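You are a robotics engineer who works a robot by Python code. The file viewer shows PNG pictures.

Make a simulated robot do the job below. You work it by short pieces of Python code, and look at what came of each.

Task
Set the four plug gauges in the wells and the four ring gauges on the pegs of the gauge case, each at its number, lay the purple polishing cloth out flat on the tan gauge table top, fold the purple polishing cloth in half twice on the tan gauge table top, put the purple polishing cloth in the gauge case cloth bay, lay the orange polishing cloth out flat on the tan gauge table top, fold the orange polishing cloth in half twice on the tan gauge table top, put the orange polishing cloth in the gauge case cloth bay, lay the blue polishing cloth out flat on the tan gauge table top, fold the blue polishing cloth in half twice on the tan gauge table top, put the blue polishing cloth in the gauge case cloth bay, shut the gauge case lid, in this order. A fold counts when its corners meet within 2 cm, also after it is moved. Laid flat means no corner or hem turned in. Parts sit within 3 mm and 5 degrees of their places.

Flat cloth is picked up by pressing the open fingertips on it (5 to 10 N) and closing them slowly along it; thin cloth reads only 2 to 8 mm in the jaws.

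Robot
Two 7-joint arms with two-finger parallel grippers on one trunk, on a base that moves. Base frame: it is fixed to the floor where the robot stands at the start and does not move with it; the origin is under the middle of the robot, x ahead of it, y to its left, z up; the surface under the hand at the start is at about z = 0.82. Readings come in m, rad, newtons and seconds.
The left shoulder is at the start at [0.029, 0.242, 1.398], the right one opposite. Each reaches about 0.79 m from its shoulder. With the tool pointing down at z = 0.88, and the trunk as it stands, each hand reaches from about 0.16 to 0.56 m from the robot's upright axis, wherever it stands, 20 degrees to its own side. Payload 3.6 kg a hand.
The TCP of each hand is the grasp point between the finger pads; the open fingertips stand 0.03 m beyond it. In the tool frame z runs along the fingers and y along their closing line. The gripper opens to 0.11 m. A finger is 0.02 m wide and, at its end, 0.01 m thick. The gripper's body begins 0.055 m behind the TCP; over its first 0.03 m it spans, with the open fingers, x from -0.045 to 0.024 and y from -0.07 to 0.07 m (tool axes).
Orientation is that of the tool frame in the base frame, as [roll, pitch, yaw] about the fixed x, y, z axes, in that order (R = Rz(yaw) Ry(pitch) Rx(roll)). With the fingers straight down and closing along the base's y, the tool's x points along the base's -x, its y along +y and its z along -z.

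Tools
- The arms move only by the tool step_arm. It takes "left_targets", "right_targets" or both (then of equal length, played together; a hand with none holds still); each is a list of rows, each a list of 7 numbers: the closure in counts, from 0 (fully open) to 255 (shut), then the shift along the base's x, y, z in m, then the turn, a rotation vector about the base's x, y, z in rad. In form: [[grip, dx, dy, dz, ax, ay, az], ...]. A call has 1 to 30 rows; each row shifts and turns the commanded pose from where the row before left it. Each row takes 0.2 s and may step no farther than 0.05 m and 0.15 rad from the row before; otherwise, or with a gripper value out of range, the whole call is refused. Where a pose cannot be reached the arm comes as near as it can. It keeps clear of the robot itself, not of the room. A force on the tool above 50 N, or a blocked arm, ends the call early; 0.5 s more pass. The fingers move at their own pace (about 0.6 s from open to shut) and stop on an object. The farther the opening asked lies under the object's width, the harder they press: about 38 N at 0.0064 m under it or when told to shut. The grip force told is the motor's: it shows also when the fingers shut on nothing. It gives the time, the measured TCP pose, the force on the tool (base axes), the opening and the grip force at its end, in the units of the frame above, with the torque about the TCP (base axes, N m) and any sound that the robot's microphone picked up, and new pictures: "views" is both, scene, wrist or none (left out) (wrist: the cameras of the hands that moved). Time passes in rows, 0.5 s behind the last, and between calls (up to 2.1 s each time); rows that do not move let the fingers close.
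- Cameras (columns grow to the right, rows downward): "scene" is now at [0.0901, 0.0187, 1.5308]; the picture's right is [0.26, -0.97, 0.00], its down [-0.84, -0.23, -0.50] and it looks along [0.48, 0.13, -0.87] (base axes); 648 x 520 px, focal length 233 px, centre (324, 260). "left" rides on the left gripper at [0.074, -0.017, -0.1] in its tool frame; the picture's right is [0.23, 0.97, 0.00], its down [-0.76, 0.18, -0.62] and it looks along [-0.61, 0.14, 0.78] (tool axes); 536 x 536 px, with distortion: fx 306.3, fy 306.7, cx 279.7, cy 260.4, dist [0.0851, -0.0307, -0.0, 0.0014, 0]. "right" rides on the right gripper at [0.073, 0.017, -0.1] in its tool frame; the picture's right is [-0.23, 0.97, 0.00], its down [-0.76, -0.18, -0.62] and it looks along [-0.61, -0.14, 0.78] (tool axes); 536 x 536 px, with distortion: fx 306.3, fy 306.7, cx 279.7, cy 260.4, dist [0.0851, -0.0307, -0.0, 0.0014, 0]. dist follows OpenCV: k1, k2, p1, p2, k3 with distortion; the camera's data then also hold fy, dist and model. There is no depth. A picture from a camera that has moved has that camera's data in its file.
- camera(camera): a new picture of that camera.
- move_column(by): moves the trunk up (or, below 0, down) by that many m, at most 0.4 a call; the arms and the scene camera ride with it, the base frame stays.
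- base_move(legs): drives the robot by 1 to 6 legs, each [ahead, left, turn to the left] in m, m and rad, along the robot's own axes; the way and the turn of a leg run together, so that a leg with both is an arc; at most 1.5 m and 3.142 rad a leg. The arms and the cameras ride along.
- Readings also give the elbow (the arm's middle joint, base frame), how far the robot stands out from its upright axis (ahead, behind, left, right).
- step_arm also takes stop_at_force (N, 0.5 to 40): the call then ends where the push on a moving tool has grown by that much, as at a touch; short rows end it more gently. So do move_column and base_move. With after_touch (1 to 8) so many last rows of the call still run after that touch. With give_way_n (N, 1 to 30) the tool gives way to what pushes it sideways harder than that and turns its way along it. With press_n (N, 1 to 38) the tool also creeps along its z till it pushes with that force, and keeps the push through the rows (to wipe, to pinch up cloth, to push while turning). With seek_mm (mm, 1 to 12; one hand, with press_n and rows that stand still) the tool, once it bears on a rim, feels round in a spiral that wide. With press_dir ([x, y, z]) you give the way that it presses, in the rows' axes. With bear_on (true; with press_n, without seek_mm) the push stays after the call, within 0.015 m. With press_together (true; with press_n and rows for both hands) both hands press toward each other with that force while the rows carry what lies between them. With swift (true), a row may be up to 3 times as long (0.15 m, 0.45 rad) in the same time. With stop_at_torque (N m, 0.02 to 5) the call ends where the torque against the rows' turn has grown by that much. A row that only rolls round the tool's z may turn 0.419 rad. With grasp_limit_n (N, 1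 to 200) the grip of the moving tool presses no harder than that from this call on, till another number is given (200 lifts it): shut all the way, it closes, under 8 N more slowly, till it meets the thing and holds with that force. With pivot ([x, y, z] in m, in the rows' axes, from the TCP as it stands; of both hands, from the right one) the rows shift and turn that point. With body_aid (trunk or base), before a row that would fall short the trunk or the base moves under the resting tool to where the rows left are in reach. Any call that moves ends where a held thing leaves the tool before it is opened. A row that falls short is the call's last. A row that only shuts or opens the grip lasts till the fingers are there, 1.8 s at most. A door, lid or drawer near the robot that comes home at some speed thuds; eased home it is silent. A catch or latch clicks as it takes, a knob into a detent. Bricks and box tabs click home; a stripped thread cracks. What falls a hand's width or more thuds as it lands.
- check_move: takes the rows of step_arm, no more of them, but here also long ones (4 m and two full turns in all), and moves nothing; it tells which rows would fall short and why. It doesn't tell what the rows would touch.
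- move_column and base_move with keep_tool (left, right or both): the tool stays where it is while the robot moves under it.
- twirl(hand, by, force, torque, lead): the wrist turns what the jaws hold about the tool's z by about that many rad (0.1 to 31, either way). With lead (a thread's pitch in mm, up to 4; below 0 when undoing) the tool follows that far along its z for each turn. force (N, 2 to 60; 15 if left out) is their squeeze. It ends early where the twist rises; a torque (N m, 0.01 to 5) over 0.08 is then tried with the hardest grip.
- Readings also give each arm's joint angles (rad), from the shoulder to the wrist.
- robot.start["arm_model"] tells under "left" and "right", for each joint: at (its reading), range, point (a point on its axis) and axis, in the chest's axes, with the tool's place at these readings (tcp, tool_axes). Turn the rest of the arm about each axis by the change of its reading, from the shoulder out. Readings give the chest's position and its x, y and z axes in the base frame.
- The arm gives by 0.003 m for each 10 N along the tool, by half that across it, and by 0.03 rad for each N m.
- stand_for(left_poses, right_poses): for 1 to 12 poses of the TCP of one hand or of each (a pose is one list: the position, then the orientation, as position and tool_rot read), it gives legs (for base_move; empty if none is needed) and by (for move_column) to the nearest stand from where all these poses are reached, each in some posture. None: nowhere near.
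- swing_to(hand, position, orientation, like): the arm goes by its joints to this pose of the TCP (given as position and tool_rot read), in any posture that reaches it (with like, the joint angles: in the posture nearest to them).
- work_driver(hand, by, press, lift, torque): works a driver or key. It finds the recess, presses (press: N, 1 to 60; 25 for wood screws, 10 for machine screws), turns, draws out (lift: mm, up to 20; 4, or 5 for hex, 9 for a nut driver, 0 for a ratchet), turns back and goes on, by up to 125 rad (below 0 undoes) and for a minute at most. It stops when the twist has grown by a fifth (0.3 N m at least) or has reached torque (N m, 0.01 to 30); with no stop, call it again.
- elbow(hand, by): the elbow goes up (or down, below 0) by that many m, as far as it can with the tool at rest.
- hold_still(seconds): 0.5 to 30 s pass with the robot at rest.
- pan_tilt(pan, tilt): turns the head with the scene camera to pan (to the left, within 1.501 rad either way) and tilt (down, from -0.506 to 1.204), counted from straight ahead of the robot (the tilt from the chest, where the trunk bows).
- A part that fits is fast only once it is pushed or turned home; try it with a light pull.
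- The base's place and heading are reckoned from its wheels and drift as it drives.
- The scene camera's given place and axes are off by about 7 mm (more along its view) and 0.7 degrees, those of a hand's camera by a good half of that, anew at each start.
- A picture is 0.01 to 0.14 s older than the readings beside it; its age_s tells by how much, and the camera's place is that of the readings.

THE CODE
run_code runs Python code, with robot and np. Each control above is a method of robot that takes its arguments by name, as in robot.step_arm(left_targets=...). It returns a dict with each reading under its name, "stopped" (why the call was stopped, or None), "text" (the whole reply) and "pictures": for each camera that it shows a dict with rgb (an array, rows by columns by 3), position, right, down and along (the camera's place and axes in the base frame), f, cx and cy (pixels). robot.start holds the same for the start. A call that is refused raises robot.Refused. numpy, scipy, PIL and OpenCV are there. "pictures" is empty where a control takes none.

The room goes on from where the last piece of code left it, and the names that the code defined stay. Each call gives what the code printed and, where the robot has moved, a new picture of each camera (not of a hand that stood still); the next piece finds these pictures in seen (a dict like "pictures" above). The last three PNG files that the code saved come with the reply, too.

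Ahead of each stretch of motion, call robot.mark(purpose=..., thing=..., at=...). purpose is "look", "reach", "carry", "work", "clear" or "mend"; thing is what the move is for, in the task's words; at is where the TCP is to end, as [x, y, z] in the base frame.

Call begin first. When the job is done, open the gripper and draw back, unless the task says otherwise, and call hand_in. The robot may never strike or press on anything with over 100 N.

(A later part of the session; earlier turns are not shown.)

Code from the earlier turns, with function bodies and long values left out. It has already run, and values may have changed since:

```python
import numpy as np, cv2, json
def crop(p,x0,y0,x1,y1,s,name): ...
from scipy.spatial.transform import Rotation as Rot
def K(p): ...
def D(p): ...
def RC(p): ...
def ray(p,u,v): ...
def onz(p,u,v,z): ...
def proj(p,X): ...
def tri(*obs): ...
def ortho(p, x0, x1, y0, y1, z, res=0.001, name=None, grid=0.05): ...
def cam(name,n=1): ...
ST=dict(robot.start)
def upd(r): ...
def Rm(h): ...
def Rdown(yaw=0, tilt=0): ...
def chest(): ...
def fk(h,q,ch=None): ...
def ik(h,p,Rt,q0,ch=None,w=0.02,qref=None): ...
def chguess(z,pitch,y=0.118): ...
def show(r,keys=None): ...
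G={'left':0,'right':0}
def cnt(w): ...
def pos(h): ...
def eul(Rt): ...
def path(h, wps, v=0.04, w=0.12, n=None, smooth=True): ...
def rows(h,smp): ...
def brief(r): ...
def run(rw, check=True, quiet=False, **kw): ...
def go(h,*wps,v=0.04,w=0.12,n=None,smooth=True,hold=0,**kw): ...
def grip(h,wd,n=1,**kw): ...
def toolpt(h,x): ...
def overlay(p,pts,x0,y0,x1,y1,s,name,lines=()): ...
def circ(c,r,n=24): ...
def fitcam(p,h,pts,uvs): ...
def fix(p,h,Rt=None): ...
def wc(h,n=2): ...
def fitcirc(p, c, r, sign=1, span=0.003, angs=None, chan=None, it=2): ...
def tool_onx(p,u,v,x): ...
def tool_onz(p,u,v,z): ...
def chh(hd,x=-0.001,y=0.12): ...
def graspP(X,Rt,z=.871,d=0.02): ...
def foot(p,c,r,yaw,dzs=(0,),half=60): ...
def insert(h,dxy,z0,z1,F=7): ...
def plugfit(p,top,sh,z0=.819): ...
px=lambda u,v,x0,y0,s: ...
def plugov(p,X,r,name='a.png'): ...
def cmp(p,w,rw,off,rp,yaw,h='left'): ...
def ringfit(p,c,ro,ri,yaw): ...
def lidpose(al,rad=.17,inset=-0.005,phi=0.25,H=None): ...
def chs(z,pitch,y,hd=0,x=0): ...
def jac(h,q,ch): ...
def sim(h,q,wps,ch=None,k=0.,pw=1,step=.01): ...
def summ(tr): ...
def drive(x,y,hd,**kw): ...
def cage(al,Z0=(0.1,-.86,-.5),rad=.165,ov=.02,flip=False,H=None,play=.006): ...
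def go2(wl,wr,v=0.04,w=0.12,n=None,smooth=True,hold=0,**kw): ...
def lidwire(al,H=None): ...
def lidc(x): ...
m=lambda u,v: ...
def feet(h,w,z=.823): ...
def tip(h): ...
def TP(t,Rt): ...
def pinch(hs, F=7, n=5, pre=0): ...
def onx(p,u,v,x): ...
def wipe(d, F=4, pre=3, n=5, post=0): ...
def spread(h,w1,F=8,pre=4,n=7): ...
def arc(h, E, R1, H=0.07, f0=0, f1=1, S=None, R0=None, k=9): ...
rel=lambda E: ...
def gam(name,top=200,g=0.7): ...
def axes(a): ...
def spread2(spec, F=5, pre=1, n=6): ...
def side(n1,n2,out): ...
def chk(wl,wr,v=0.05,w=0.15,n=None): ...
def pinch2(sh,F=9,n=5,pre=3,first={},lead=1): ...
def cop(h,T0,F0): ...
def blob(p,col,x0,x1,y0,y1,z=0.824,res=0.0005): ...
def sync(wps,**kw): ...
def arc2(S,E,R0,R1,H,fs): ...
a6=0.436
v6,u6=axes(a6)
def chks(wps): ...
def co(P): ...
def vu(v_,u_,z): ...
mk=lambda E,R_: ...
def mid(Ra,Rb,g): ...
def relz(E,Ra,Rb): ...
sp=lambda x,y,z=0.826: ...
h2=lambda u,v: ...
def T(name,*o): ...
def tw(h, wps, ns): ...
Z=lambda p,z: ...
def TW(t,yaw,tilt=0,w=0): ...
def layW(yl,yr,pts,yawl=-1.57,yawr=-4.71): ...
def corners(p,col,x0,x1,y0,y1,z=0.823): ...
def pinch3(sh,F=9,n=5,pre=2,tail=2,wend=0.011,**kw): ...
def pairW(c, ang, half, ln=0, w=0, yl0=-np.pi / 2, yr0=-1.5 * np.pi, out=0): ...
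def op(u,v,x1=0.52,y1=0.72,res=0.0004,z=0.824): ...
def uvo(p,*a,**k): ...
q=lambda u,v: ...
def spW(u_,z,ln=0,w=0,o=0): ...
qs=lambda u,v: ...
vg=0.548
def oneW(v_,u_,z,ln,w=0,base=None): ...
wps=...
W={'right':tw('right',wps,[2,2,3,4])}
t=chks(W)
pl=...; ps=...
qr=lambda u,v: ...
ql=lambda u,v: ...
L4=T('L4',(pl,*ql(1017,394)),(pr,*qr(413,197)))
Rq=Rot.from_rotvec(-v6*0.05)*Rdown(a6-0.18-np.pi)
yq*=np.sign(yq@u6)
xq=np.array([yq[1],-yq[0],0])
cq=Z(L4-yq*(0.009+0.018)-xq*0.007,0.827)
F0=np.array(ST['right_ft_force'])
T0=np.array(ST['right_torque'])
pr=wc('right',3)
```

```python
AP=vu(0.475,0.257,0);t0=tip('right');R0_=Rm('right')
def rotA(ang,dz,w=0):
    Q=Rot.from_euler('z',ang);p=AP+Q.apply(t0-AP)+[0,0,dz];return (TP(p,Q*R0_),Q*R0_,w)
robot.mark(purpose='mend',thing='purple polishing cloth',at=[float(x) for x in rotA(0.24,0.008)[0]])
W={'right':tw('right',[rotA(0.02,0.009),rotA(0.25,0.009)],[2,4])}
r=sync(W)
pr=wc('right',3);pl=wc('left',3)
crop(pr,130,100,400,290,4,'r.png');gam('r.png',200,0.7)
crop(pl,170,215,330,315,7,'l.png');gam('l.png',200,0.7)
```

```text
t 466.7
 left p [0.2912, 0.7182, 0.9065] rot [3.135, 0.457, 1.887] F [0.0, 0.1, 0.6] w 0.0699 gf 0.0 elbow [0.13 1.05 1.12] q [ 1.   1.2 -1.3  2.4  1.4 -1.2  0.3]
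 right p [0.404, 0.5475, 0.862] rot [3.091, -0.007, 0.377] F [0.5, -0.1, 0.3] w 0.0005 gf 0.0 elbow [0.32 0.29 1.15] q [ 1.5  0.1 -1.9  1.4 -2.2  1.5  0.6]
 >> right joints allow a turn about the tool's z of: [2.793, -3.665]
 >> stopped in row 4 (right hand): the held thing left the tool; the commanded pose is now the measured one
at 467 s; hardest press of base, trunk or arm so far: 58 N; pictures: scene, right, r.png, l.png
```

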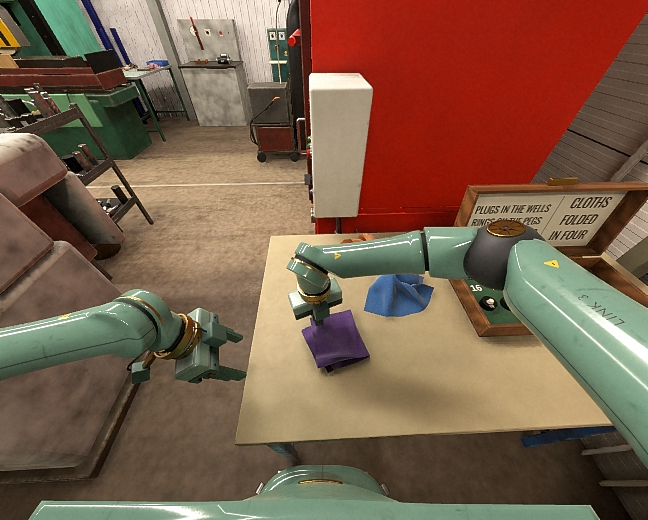

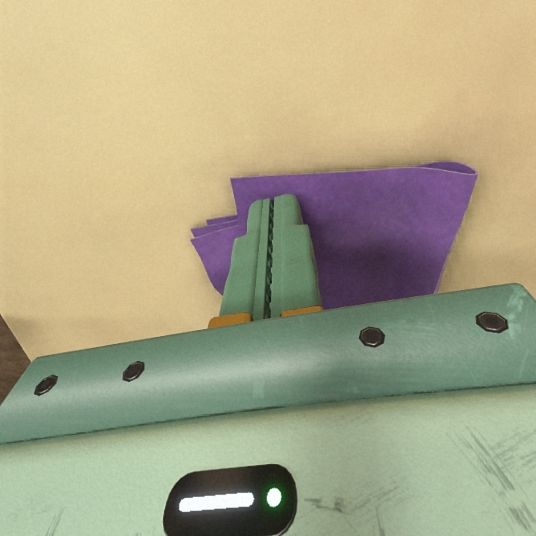

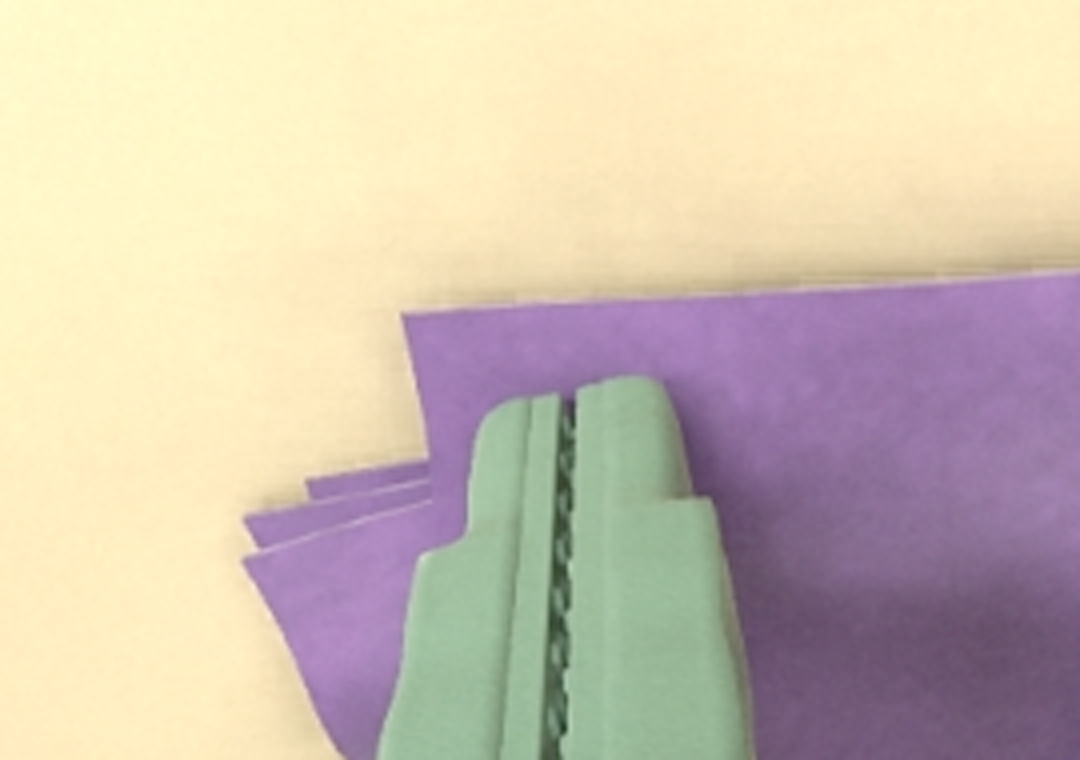

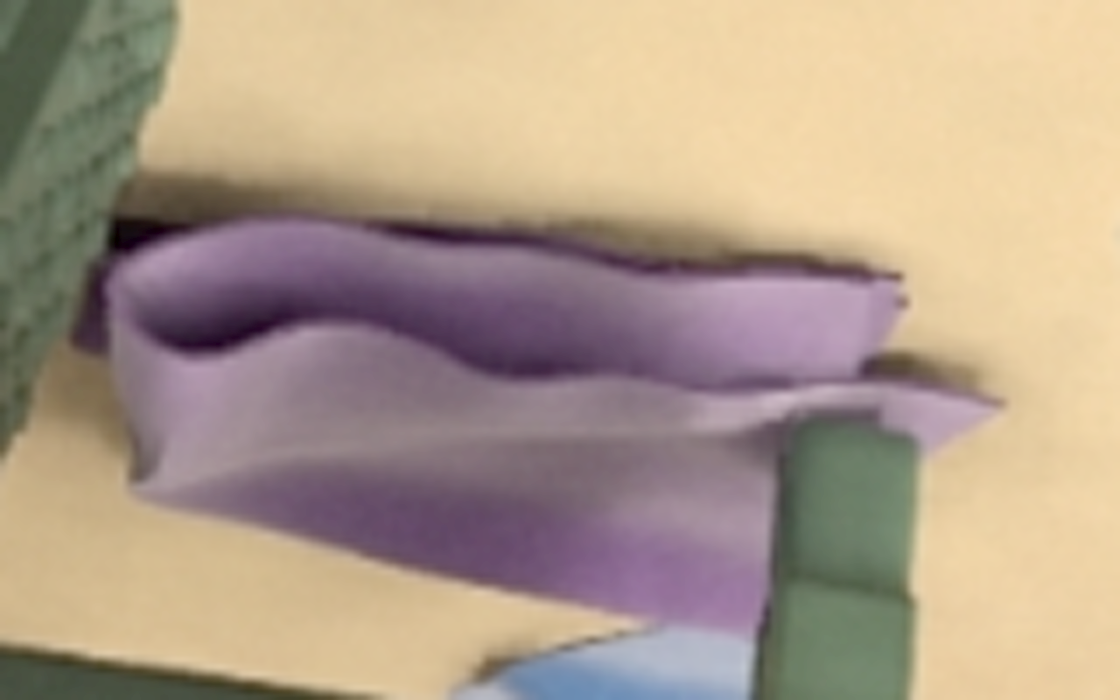

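```python
qr=lambda u,v:px(u,v,130,100,4)
L4=T('L4',(pl,*ql(1005,403)),(pr,*qr(401,314)))
L3=T('L3',(pl,*ql(868,278)),(pr,*qr(242,558)))
L2=T('L2',(pl,*ql(902,272)),(pr,*qr(244,517)))
L1=T('L1',(pl,*ql(907,300)),(pr,*qr(307,481)))
H2=onz(pr,*qr(780,292),.825);print(co(H2),co(onz(pr,*qr(430,462),.822)))
d=Z(L4-H2,0);d/=np.linalg.norm(d);yawq=np.arctan2(-d[0],d[1])-np.pi;print(co(d),yawq)
ln=0.33
Rq=Rot.from_rotvec(-v6*0.012)*Rdown(yawq,ln)
yq=d;xq=np.array([yq[1],-yq[0],0])
edge=L4-yq*(0.009+0.018)-xq*0.005
cq=Z(edge-xq*0.01*np.cos(ln),0.8255+0.01*np.sin(ln));print(co(cq))
robot.mark(purpose='mend',thing='purple polishing cloth',at=[float(x) for x in TP(cq,Rq)])
r=go('right',(TP(tip('right')+[0,0,0.012],mid(Rm('right'),Rq,0.3)),mid(Rm('right'),Rq,0.3),0.015),(TP(cq+[0,0,0.014],Rq),Rq,0.036),(TP(cq,Rq),Rq,0.036),v=0.012,w=0.1)
F0=np.array(ST['right_ft_force']);T0=np.array(ST['right_torque']);print(F0)
pr=wc('right',2);crop(pr,130,100,400,290,4,'a.png');gam('a.png',200,0.7)
```

```text
L4 [0.4172 0.5711 0.8256] [0.6194 0.3415] [0.0003, 0.0003]
L3 [0.3797 0.5904 0.8238] [0.5935 0.3748] [0.0004, 0.0004]
L2 [0.3848 0.5906 0.8213] [0.5982 0.3728] [0.0001, 0.0001]
L1 [0.3909 0.5825 0.8207] [0.6004 0.3629] [0.0001, 0.0001]
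[0.6086 0.2988] [0.5989 0.3464]
[0.2458 0.9693] -2.95392629104513
[0.5987 0.3189]
t 468.6
 left p [0.2911, 0.7182, 0.9065] rot [3.135, 0.457, 1.887] F [0.0, 0.0, 0.5] w 0.0699 gf 0.1 elbow [0.13 1.05 1.12] q [ 1.   1.2 -1.3  2.4  1.4 -1.2  0.3]
 right p [0.4174, 0.5439, 0.8577] rot [3.129, 0.33, 0.182] F [-0.2, 0.3, 0.9] w 0.0356 gf 0.1 elbow [0.32 0.34 1.14] q [ 1.5 -0.1 -1.9  1.  -1.9  1.7  0.3]
 >> right joints allow a turn about the tool's z of: [2.793, -3.316]
[-0.2  0.3  0.9]
at 469 s; hardest press of base, trunk or arm so far: 58 N; pictures: scene, right, a.png
```

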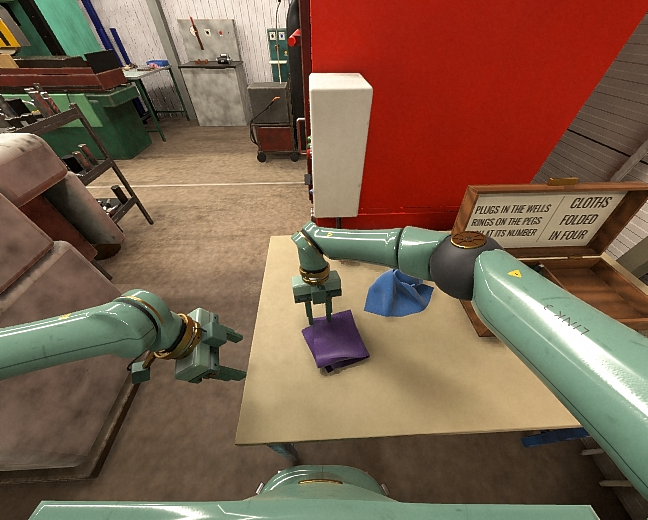

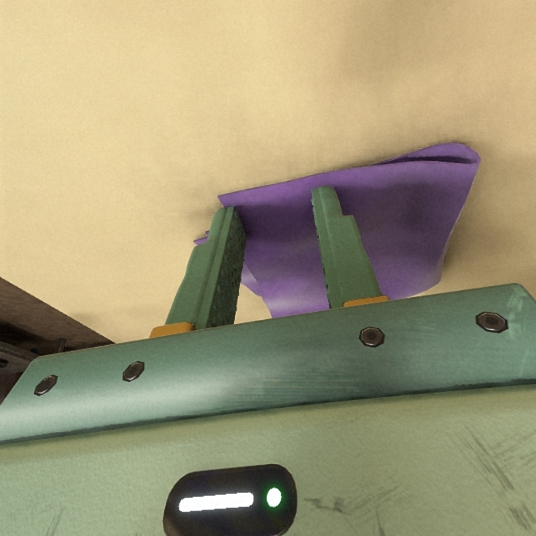

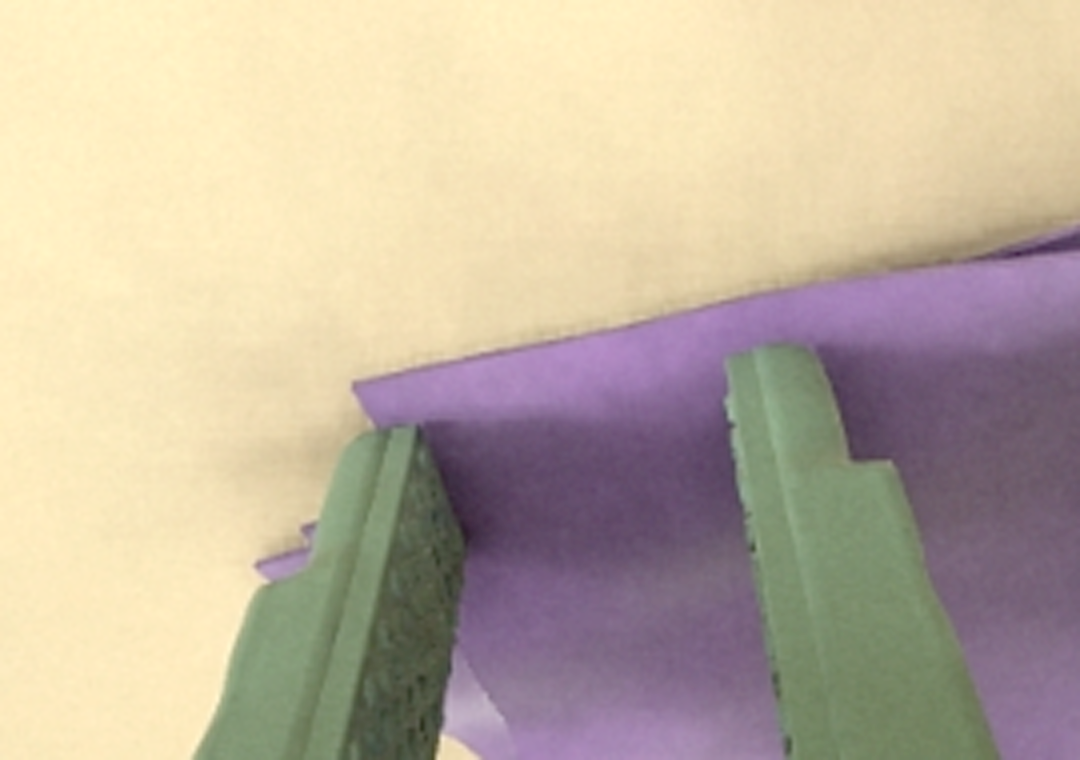

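```python
robot.mark(purpose='mend',thing='purple polishing cloth',at=[float(x) for x in pos('right')])
r=go('right',(pos('right')-yq*0.003+xq*0.002,Rq,0.036),n=1,quiet=True)
r=pinch3({'right':np.zeros(2)},F=9,n=5,pre=3,press_dir=[0,0,-1])
print(cop('right',T0,F0),co(tip('right')),tip('right'))
pr=wc('right',3)
crop(pr,130,100,400,290,4,'r.png');gam('r.png',200,0.7)
```

```text
t 476.9
 left p [0.2907, 0.7181, 0.9066] rot [3.135, 0.457, 1.887] F [0.2, 0.1, 0.6] w 0.0699 gf 0.1 elbow [0.13 1.05 1.12] q [ 1.   1.2 -1.3  2.4  1.4 -1.2  0.3]
 right p [0.4204, 0.5409, 0.8566] rot [3.128, 0.319, 0.18] F [0.3, -1.2, 8.9] w 0.0021 gf 1.7 elbow [0.32 0.34 1.14] q [ 1.5 -0.  -1.9  1.  -1.9  1.7  0.3]
 >> right joints allow a turn about the tool's z of: [2.793, -3.142]
(array([0.0058, 0.0026]), array([-2.3,  1.7, -7.6])) [0.6003 0.3147] [0.4112 0.5388 0.8281]
at 477 s; hardest press of base, trunk or arm so far: 58 N; pictures: scene, right, r.png
```

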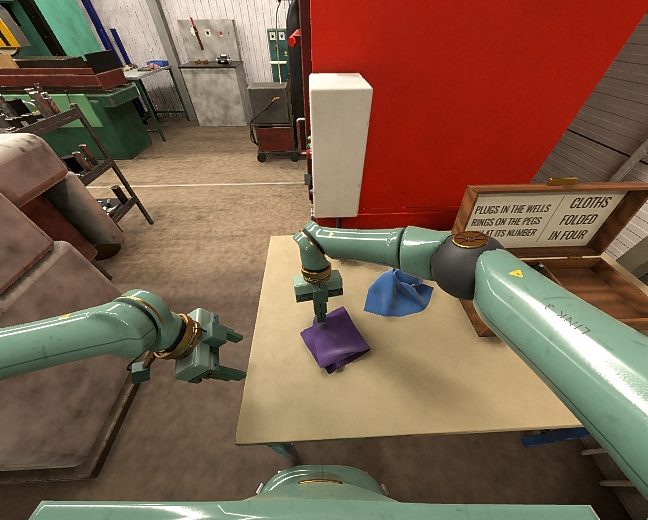

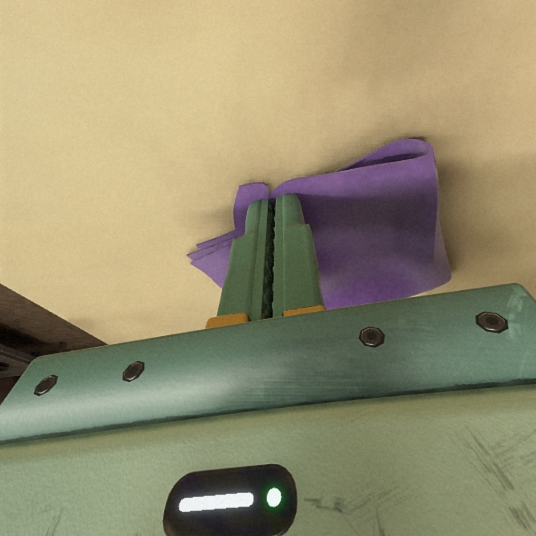

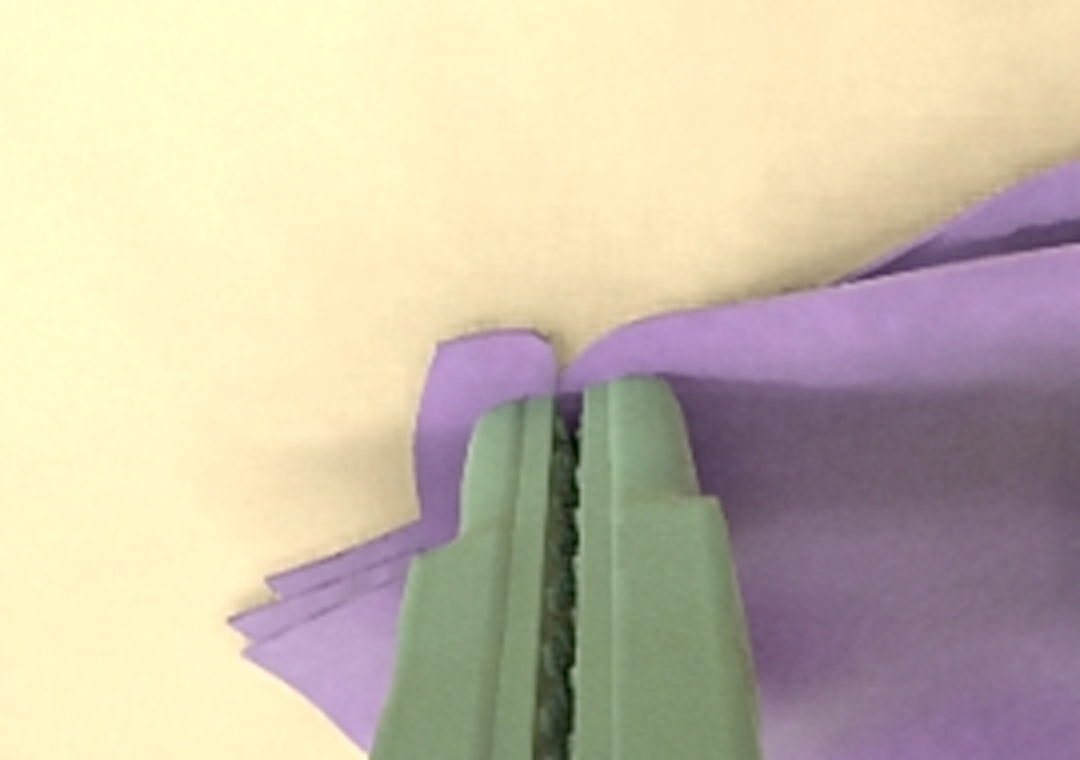

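```python
robot.mark(purpose='mend',thing='purple polishing cloth',at=[float(x) for x in pos('right')+[0,0,0.01]])
r=go('right',(pos('right')+[0,0,0.009],Rm('right'),0),n=2)
pr=wc('right',3);pl=wc('left',3);ps=cam('scene',4)
crop(pr,160,110,470,330,3.5,'r.png');gam('r.png',200,0.7)
crop(pl,170,215,330,315,7,'l.png');gam('l.png',200,0.7)
crop(ps,290,295,380,385,11,'s.png');gam('s.png',200,0.7)
```

```text
t 477.9
 left p [0.2912, 0.7183, 0.9066] rot [3.135, 0.457, 1.887] F [0.2, 0.0, 0.8] w 0.0699 gf 0.0 elbow [0.13 1.05 1.12] q [ 1.   1.2 -1.3  2.4  1.4 -1.2  0.3]
 right p [0.4203, 0.5408, 0.8612] rot [3.13, 0.321, 0.181] F [0.2, 0.0, 0.0] w 0.0000 gf 29.8 elbow [0.32 0.33 1.14] q [ 1.5 -0.  -1.9  1.  -1.9  1.7  0.3]
 >> right joints allow a turn about the tool's z of: [2.793, -3.142]
at 478 s; hardest press of base, trunk or arm so far: 58 N; pictures: scene, right, r.png, l.png, s.png
```

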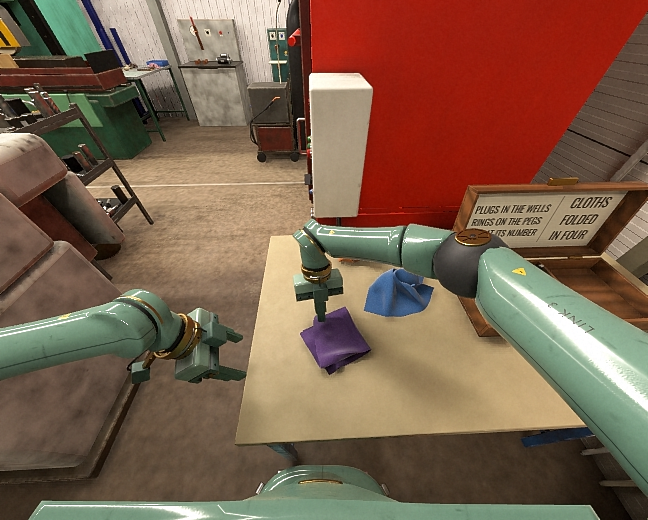

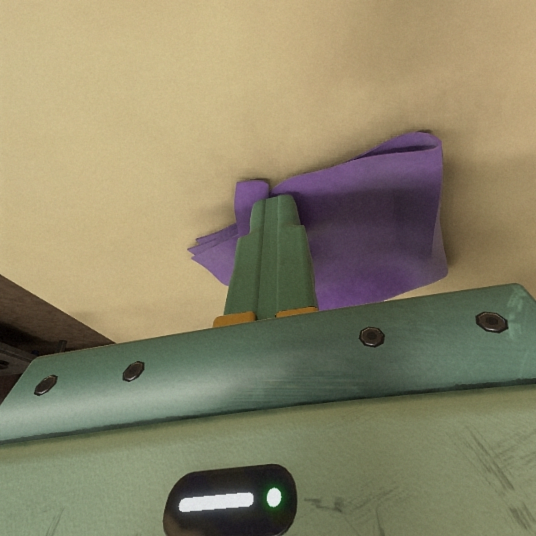

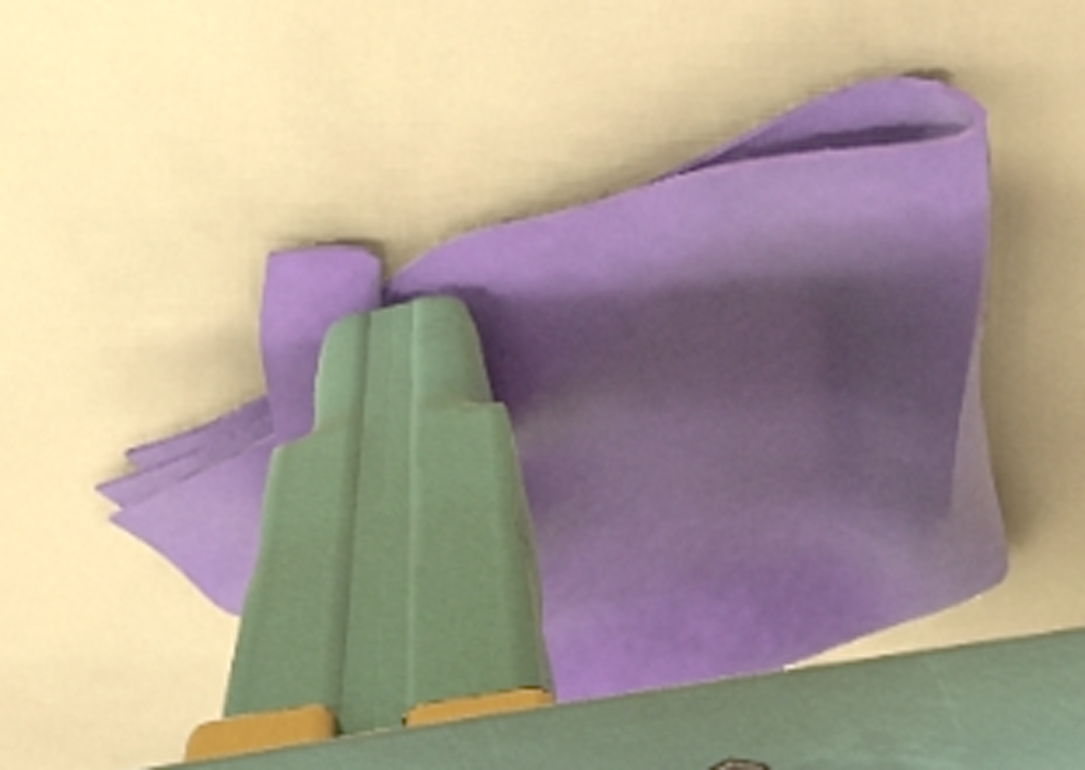

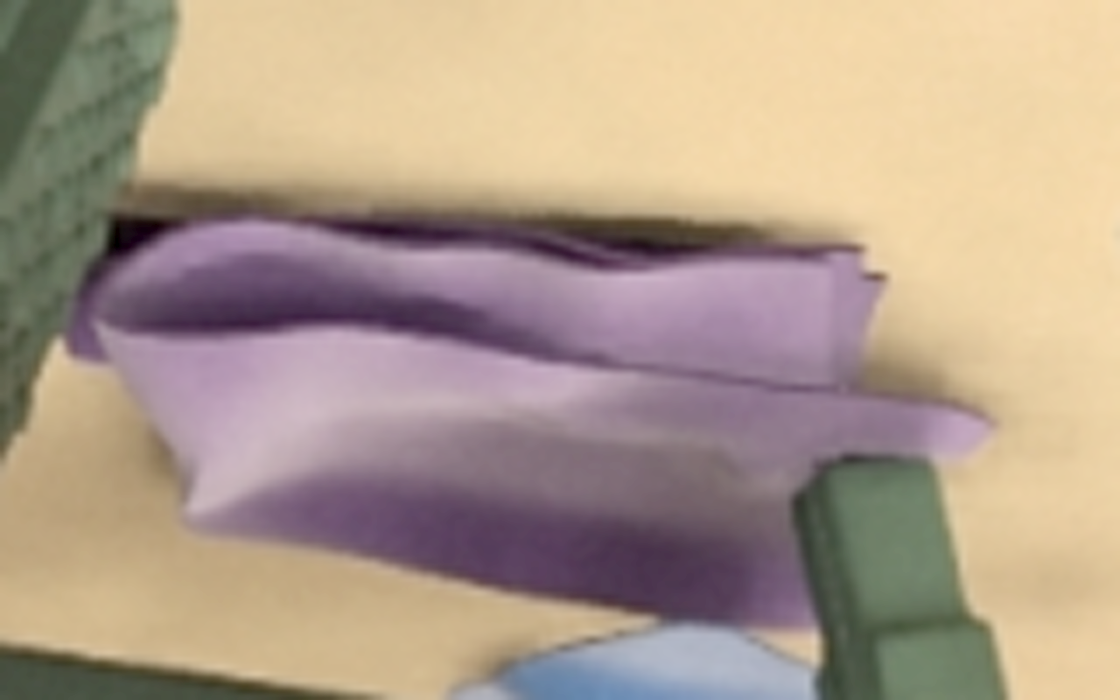

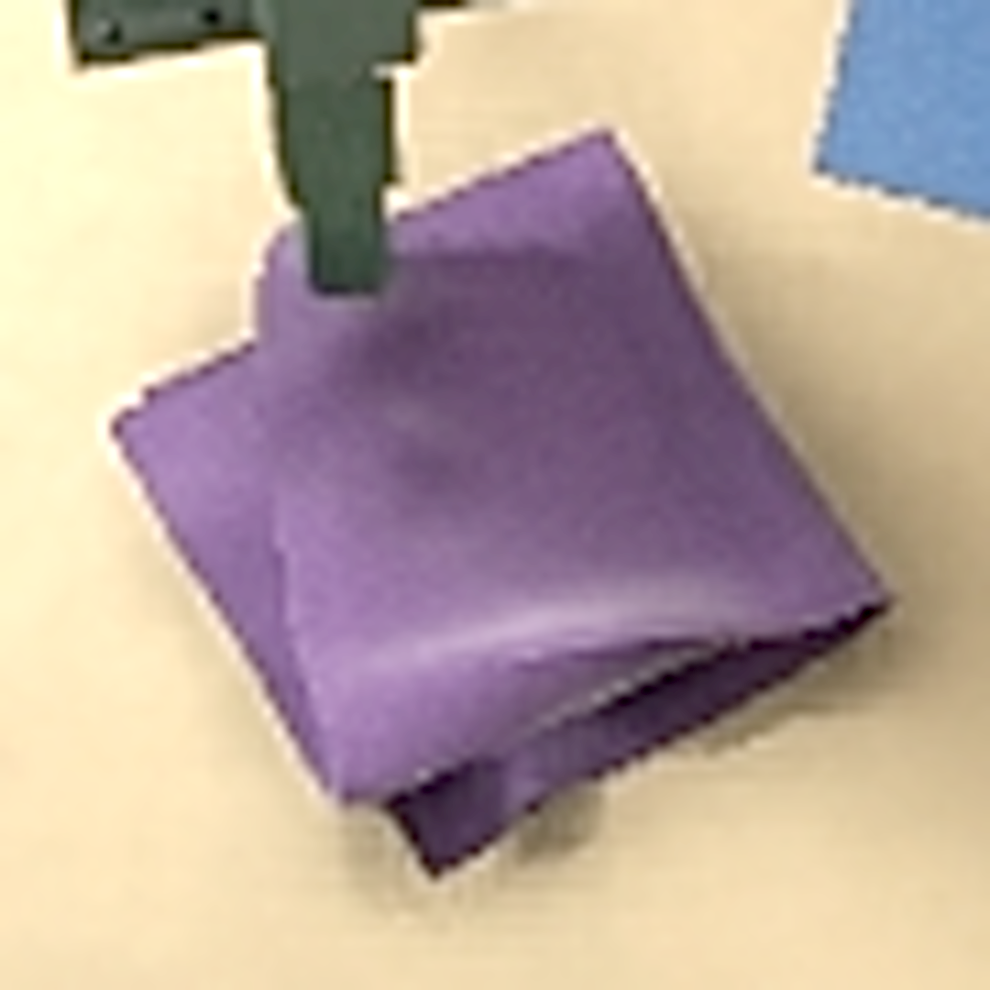

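```python
qr=lambda u,v:px(u,v,160,110,3.5);qs=lambda u,v:px(u,v,290,295,11)
L4=T('L4',(pl,*ql(998,425)),(pr,*qr(267,253)))
L3=T('L3',(pl,*ql(830,255)),(pr,*qr(108,518)))
L2=T('L2',(pl,*ql(863,247)),(pr,*qr(95,488)))
L1=T('L1',(pl,*ql(887,277)),(pr,*qr(125,455)))
for nm,uv,z in[('L1 hem',(268,398),.822),('L1 hem2',(700,160),.822),('L1 hem3',(900,77),.822),('pleat',(380,258),.824),('pleat2',(385,285),.828),('L4 hem',(450,240),.825),('L4 hem2',(650,183),.827),('L4 hem3',(830,150),.835),('L4 edge',(275,440),.828)]: print(nm,co(onz(pr,*qr(*uv),z)))
T('apex',(ps,*qs(892,603)),(pr,*qr(1006,575)))
T('upper near',(ps,*qs(340,800)),(pl,*ql(97,318)))
print('lower near',co(onz(ps,*qs(435,878),.825)),co(onz(ps,*qs(435,878),.835)))
print(co(tip('right')))
ortho(pr,0.3,0.5,0.44,0.64,0.824,0.0002,'o.png');gam('o.png',200,0.7)
```

```text
L4 [0.4247 0.558  0.823 ] [0.6206 0.3265] [0.0001, 0.0001]
L3 [0.3708 0.5937 0.8248] [0.5868 0.3816] [0.0002, 0.0002]
L2 [0.3757 0.5945 0.822 ] [0.5916 0.3803] [0.0, 0.0]
L1 [0.3837 0.5877 0.8216] [0.596  0.3707] [0.0003, 0.0003]
L1 hem [0.5955 0.343 ]
L1 hem2 [0.6042 0.2723]
L1 hem3 [0.6031 0.2488]
pleat [0.6129 0.3137]
pleat2 [0.6118 0.3138]
L4 hem [0.6117 0.3041]
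L4 hem2 [0.6085 0.2785]
L4 hem3 [0.6093 0.2594]
L4 edge [0.5925 0.3437]
apex [0.3341 0.4264 0.8311] [0.4829 0.2454] [0.0003, 0.0003]
upper near [0.288  0.5422 0.8432] [0.4901 0.3699] [0.002, 0.002]
lower near [0.4764 0.3557] [0.4735 0.3573]
[0.6001 0.3148]
at 478 s; hardest press of base, trunk or arm so far: 58 N; pictures: o.png
```

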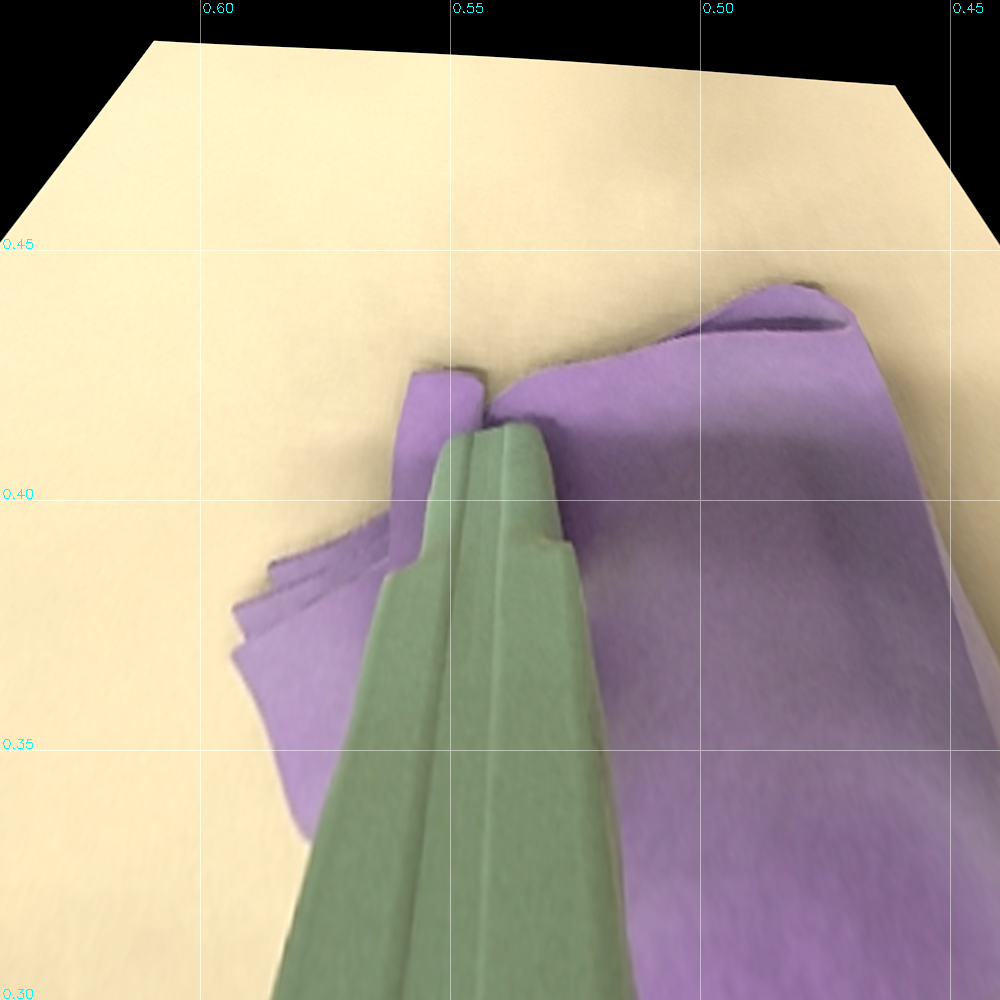

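```python
Rv=Rdown(a6-0.2-np.pi)
cv_=vu(0.612,0.314,0.85)
robot.mark(purpose='mend',thing='purple polishing cloth',at=[float(x) for x in TP(cv_,Rv)])
r=go('right',(TP(tip('right')+[0,0,0.012],Rm('right')),Rm('right'),0.004),(TP(cv_,Rv),Rv,0.03),v=0.012,w=0.1,hold=1)
pr=wc('right',3);pl=wc('left',3)
overlay(pr,[],160,110,470,330,3.5,'r.png',lines=feet('right',0.03,0.823));gam('r.png',200,0.7)
crop(pl,170,215,330,315,7,'l.png');gam('l.png',200,0.7)
```

```text
t 479.9
 left p [0.2912, 0.7182, 0.9065] rot [3.135, 0.457, 1.887] F [0.2, -0.1, 0.5] w 0.0699 gf 0.0 elbow [0.13 1.05 1.12] q [ 1.   1.2 -1.3  2.4  1.4 -1.2  0.3]
 right p [0.4215, 0.5429, 0.8804] rot [3.14, 0.002, 0.238] F [0.2, -0.1, 0.1] w 0.0307 gf 0.0 elbow [0.33 0.28 1.16] q [ 1.6  0.1 -1.8  1.4 -2.1  1.5  0.6]
 >> right joints allow a turn about the tool's z of: [2.793, -3.665]
at 480 s; hardest press of base, trunk or arm so far: 58 N; pictures: scene, right, r.png, l.png
```

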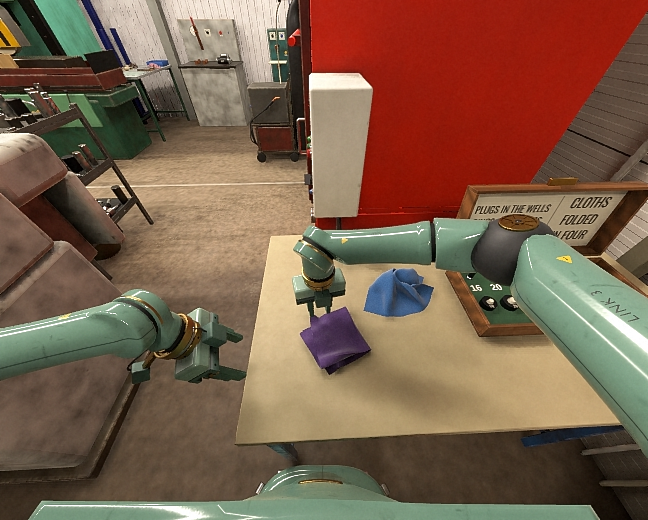

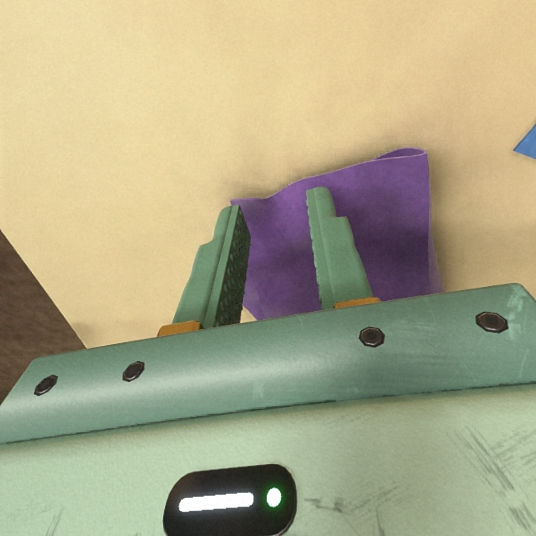

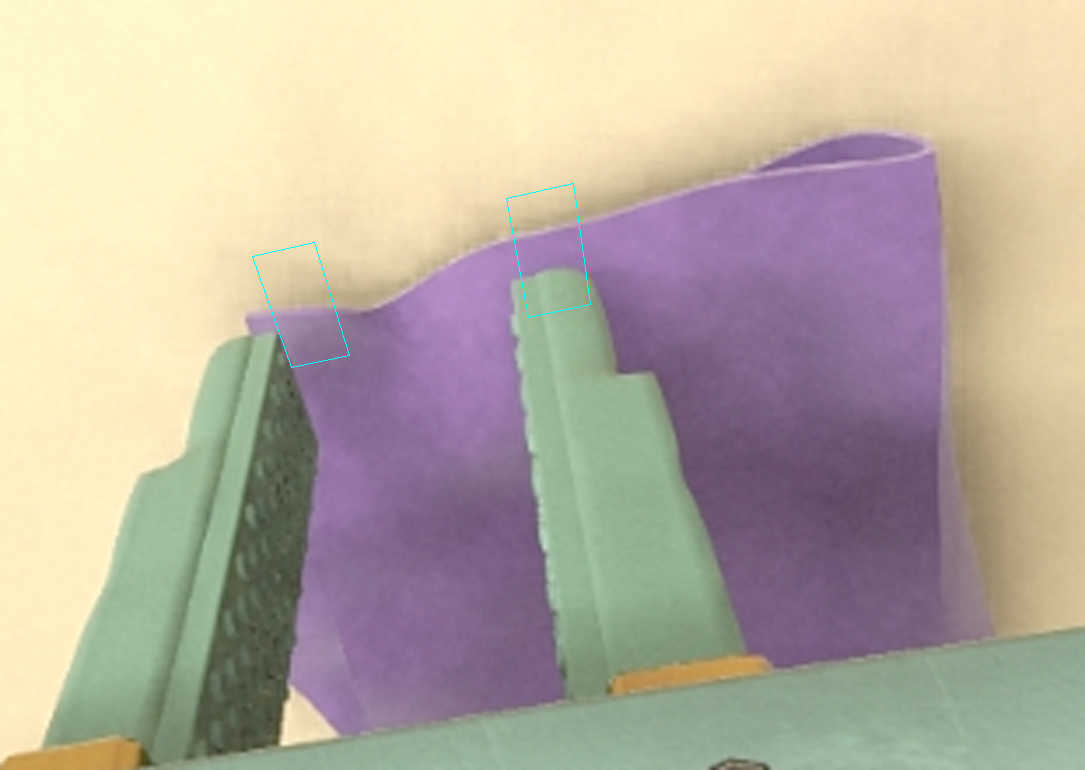

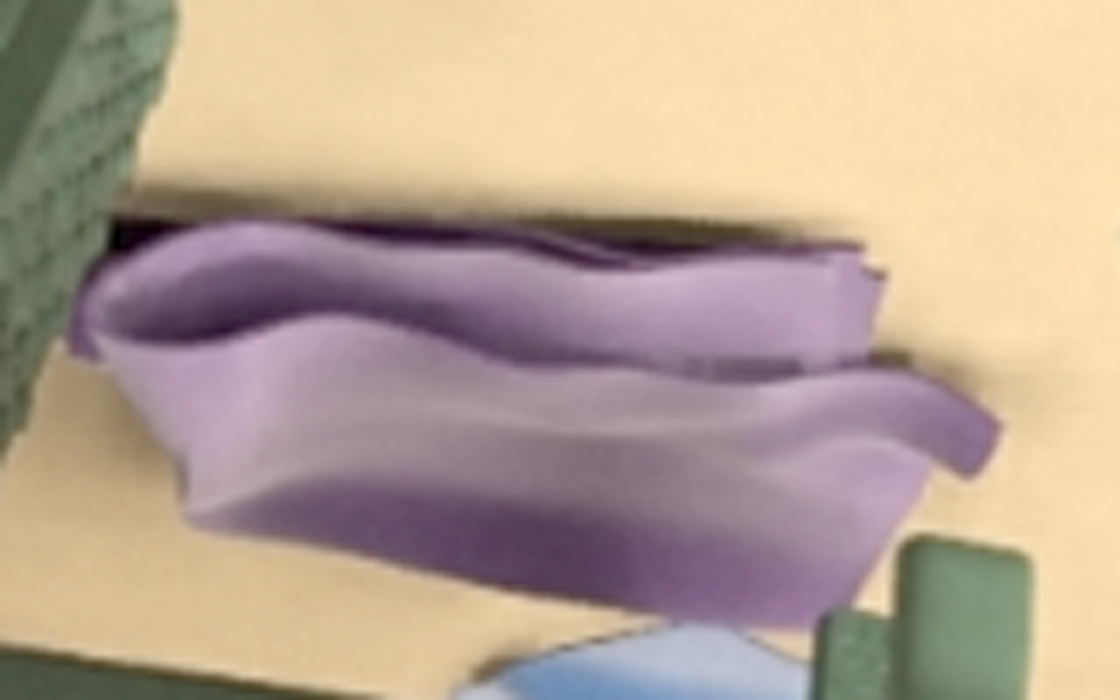

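```python
L4=T('L4',(pl,*ql(1002,428)),(pr,*qr(246,317)))
T('crest',(pl,*ql(975,477)),(pr,*qr(368,309)))
for nm,uv,z in[('L4 hem',(500,240),.825),('L4 hem',(500,240),.83),('L4 hem2',(620,213),.826),('L4 hem2',(620,213),.83),('L1 hem',(760,172),.822)]: print(nm,z,co(onz(pr,*qr(*uv),z)))
for pt in [vu(0.596,0.36,.822),vu(0.598,0.32,.822),vu(0.601,0.29,.822)]: print(co(pt))
```

```text
L4 [0.4177 0.57   0.8292] [0.6194 0.3403] [0.0004, 0.0004]
crest [0.4225 0.5524 0.8315] [0.6162 0.3223] [0.0019, 0.0019]
L4 hem 0.825 [0.6133 0.3003]
L4 hem 0.83 [0.6154 0.2998]
L4 hem2 0.826 [0.6101 0.2826]
L4 hem2 0.83 [0.6119 0.2826]
L1 hem 0.822 [0.6055 0.2622]
[0.596 0.36 ]
[0.598 0.32 ]
[0.601 0.29 ]
at 480 s; hardest press of base, trunk or arm so far: 58 N; pictures: none, as the robot has not moved
```

```python
Rv=Rdown(a6-0.05-np.pi)
cv_=vu(0.6125,0.3165,0.8255)
robot.mark(purpose='mend',thing='purple polishing cloth',at=[float(x) for x in TP(cv_,Rv)])
r=go('right',(TP(cv_+[0,0,0.012],Rv),Rv,0.034),(TP(cv_,Rv),Rv,0.034),v=0.012,quiet=True)
F0=np.array(ST['right_ft_force']);T0=np.array(ST['right_torque']);print(F0,tip('right'))
r=run({'right':[[G['right'],0,0,0,0,0,0]]*3},check=False,press_n=8,quiet=True)
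print(cop('right',T0,F0),co(tip('right')),tip('right'))
pr=wc('right',2);crop(pr,130,100,400,290,4,'a.png');gam('a.png',200,0.7)
```

```text
[-0.2  0.   2.4] [0.4219 0.5458 0.8263]
(array([-0.011 ,  0.0148]), array([-1.5,  1.2, -7.3])) [0.6133 0.3169] [0.4221 0.5463 0.8257]
at 482 s; hardest press of base, trunk or arm so far: 58 N; pictures: scene, right, a.png
```

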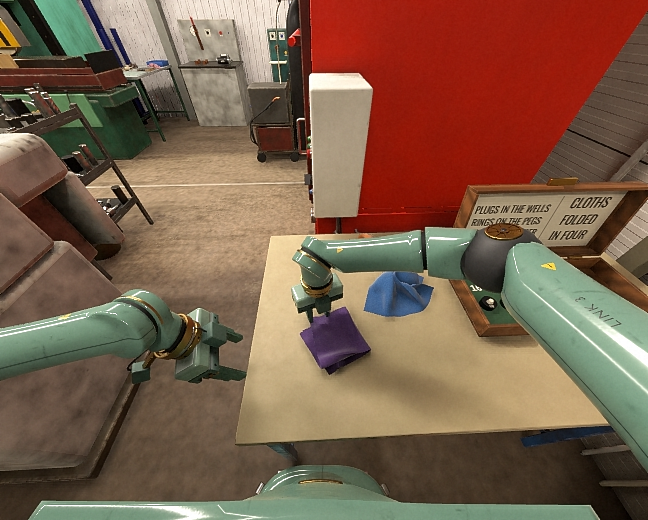

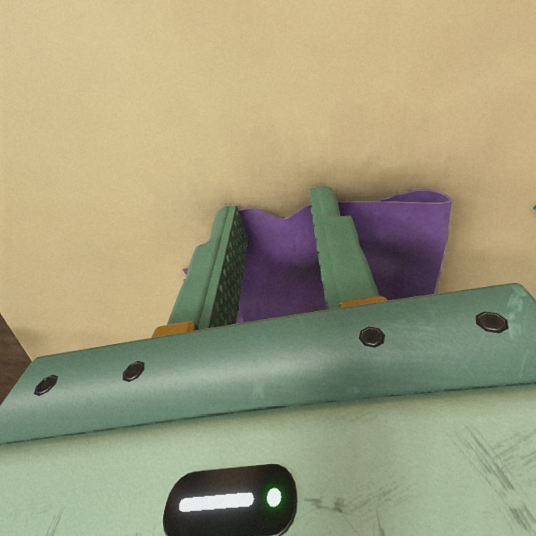

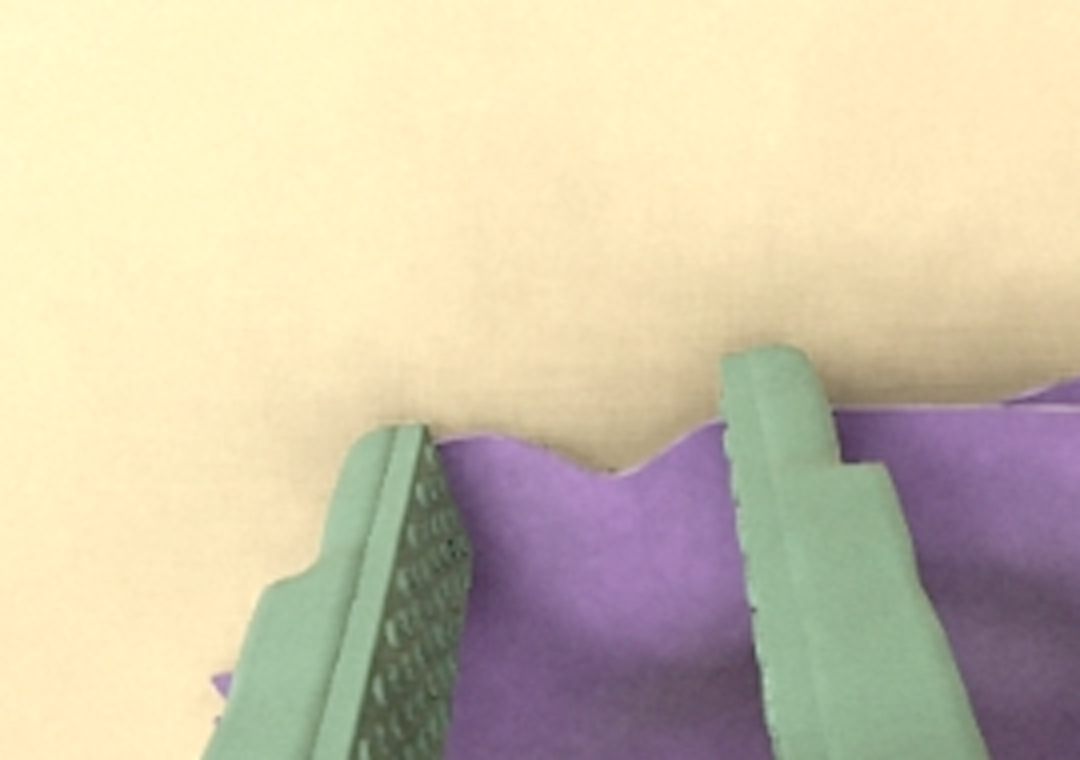

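```python
t0=tip('right')
Rv2=Rot.from_rotvec(-v6*0.01)*Rdown(a6-0.05-np.pi)
robot.mark(purpose='mend',thing='purple polishing cloth',at=[float(x) for x in TP(t0+v6*0.004,Rv2)])
W={'right':tw('right',[(TP(t0+[0,0,0.005],Rv2),Rv2,0.034),(TP(t0+v6*0.0042+[0,0,0.004],Rv2),Rv2,0.034),(TP(t0+v6*0.0042+[0,0,-0.001],Rv2),Rv2,0.034)],[1,1,1])}
r=sync(W,quiet=True)
r=run({'right':[[G['right'],0,0,0,0,0,0]]*3},check=False,press_n=8,quiet=True)
print(cop('right',T0,F0),co(tip('right')),tip('right'),ST['right_ft_force'])
pr=wc('right',2);crop(pr,130,100,400,290,4,'a.png');gam('a.png',200,0.7)
```

```text
(array([-0.0149,  0.0119]), array([-1.3,  0.7, -4.6])) [0.6175 0.3173] [0.4257 0.5484 0.8258] [-1.1, -1.1, 7.0]
at 484 s; hardest press of base, trunk or arm so far: 58 N; pictures: scene, right, a.png
```

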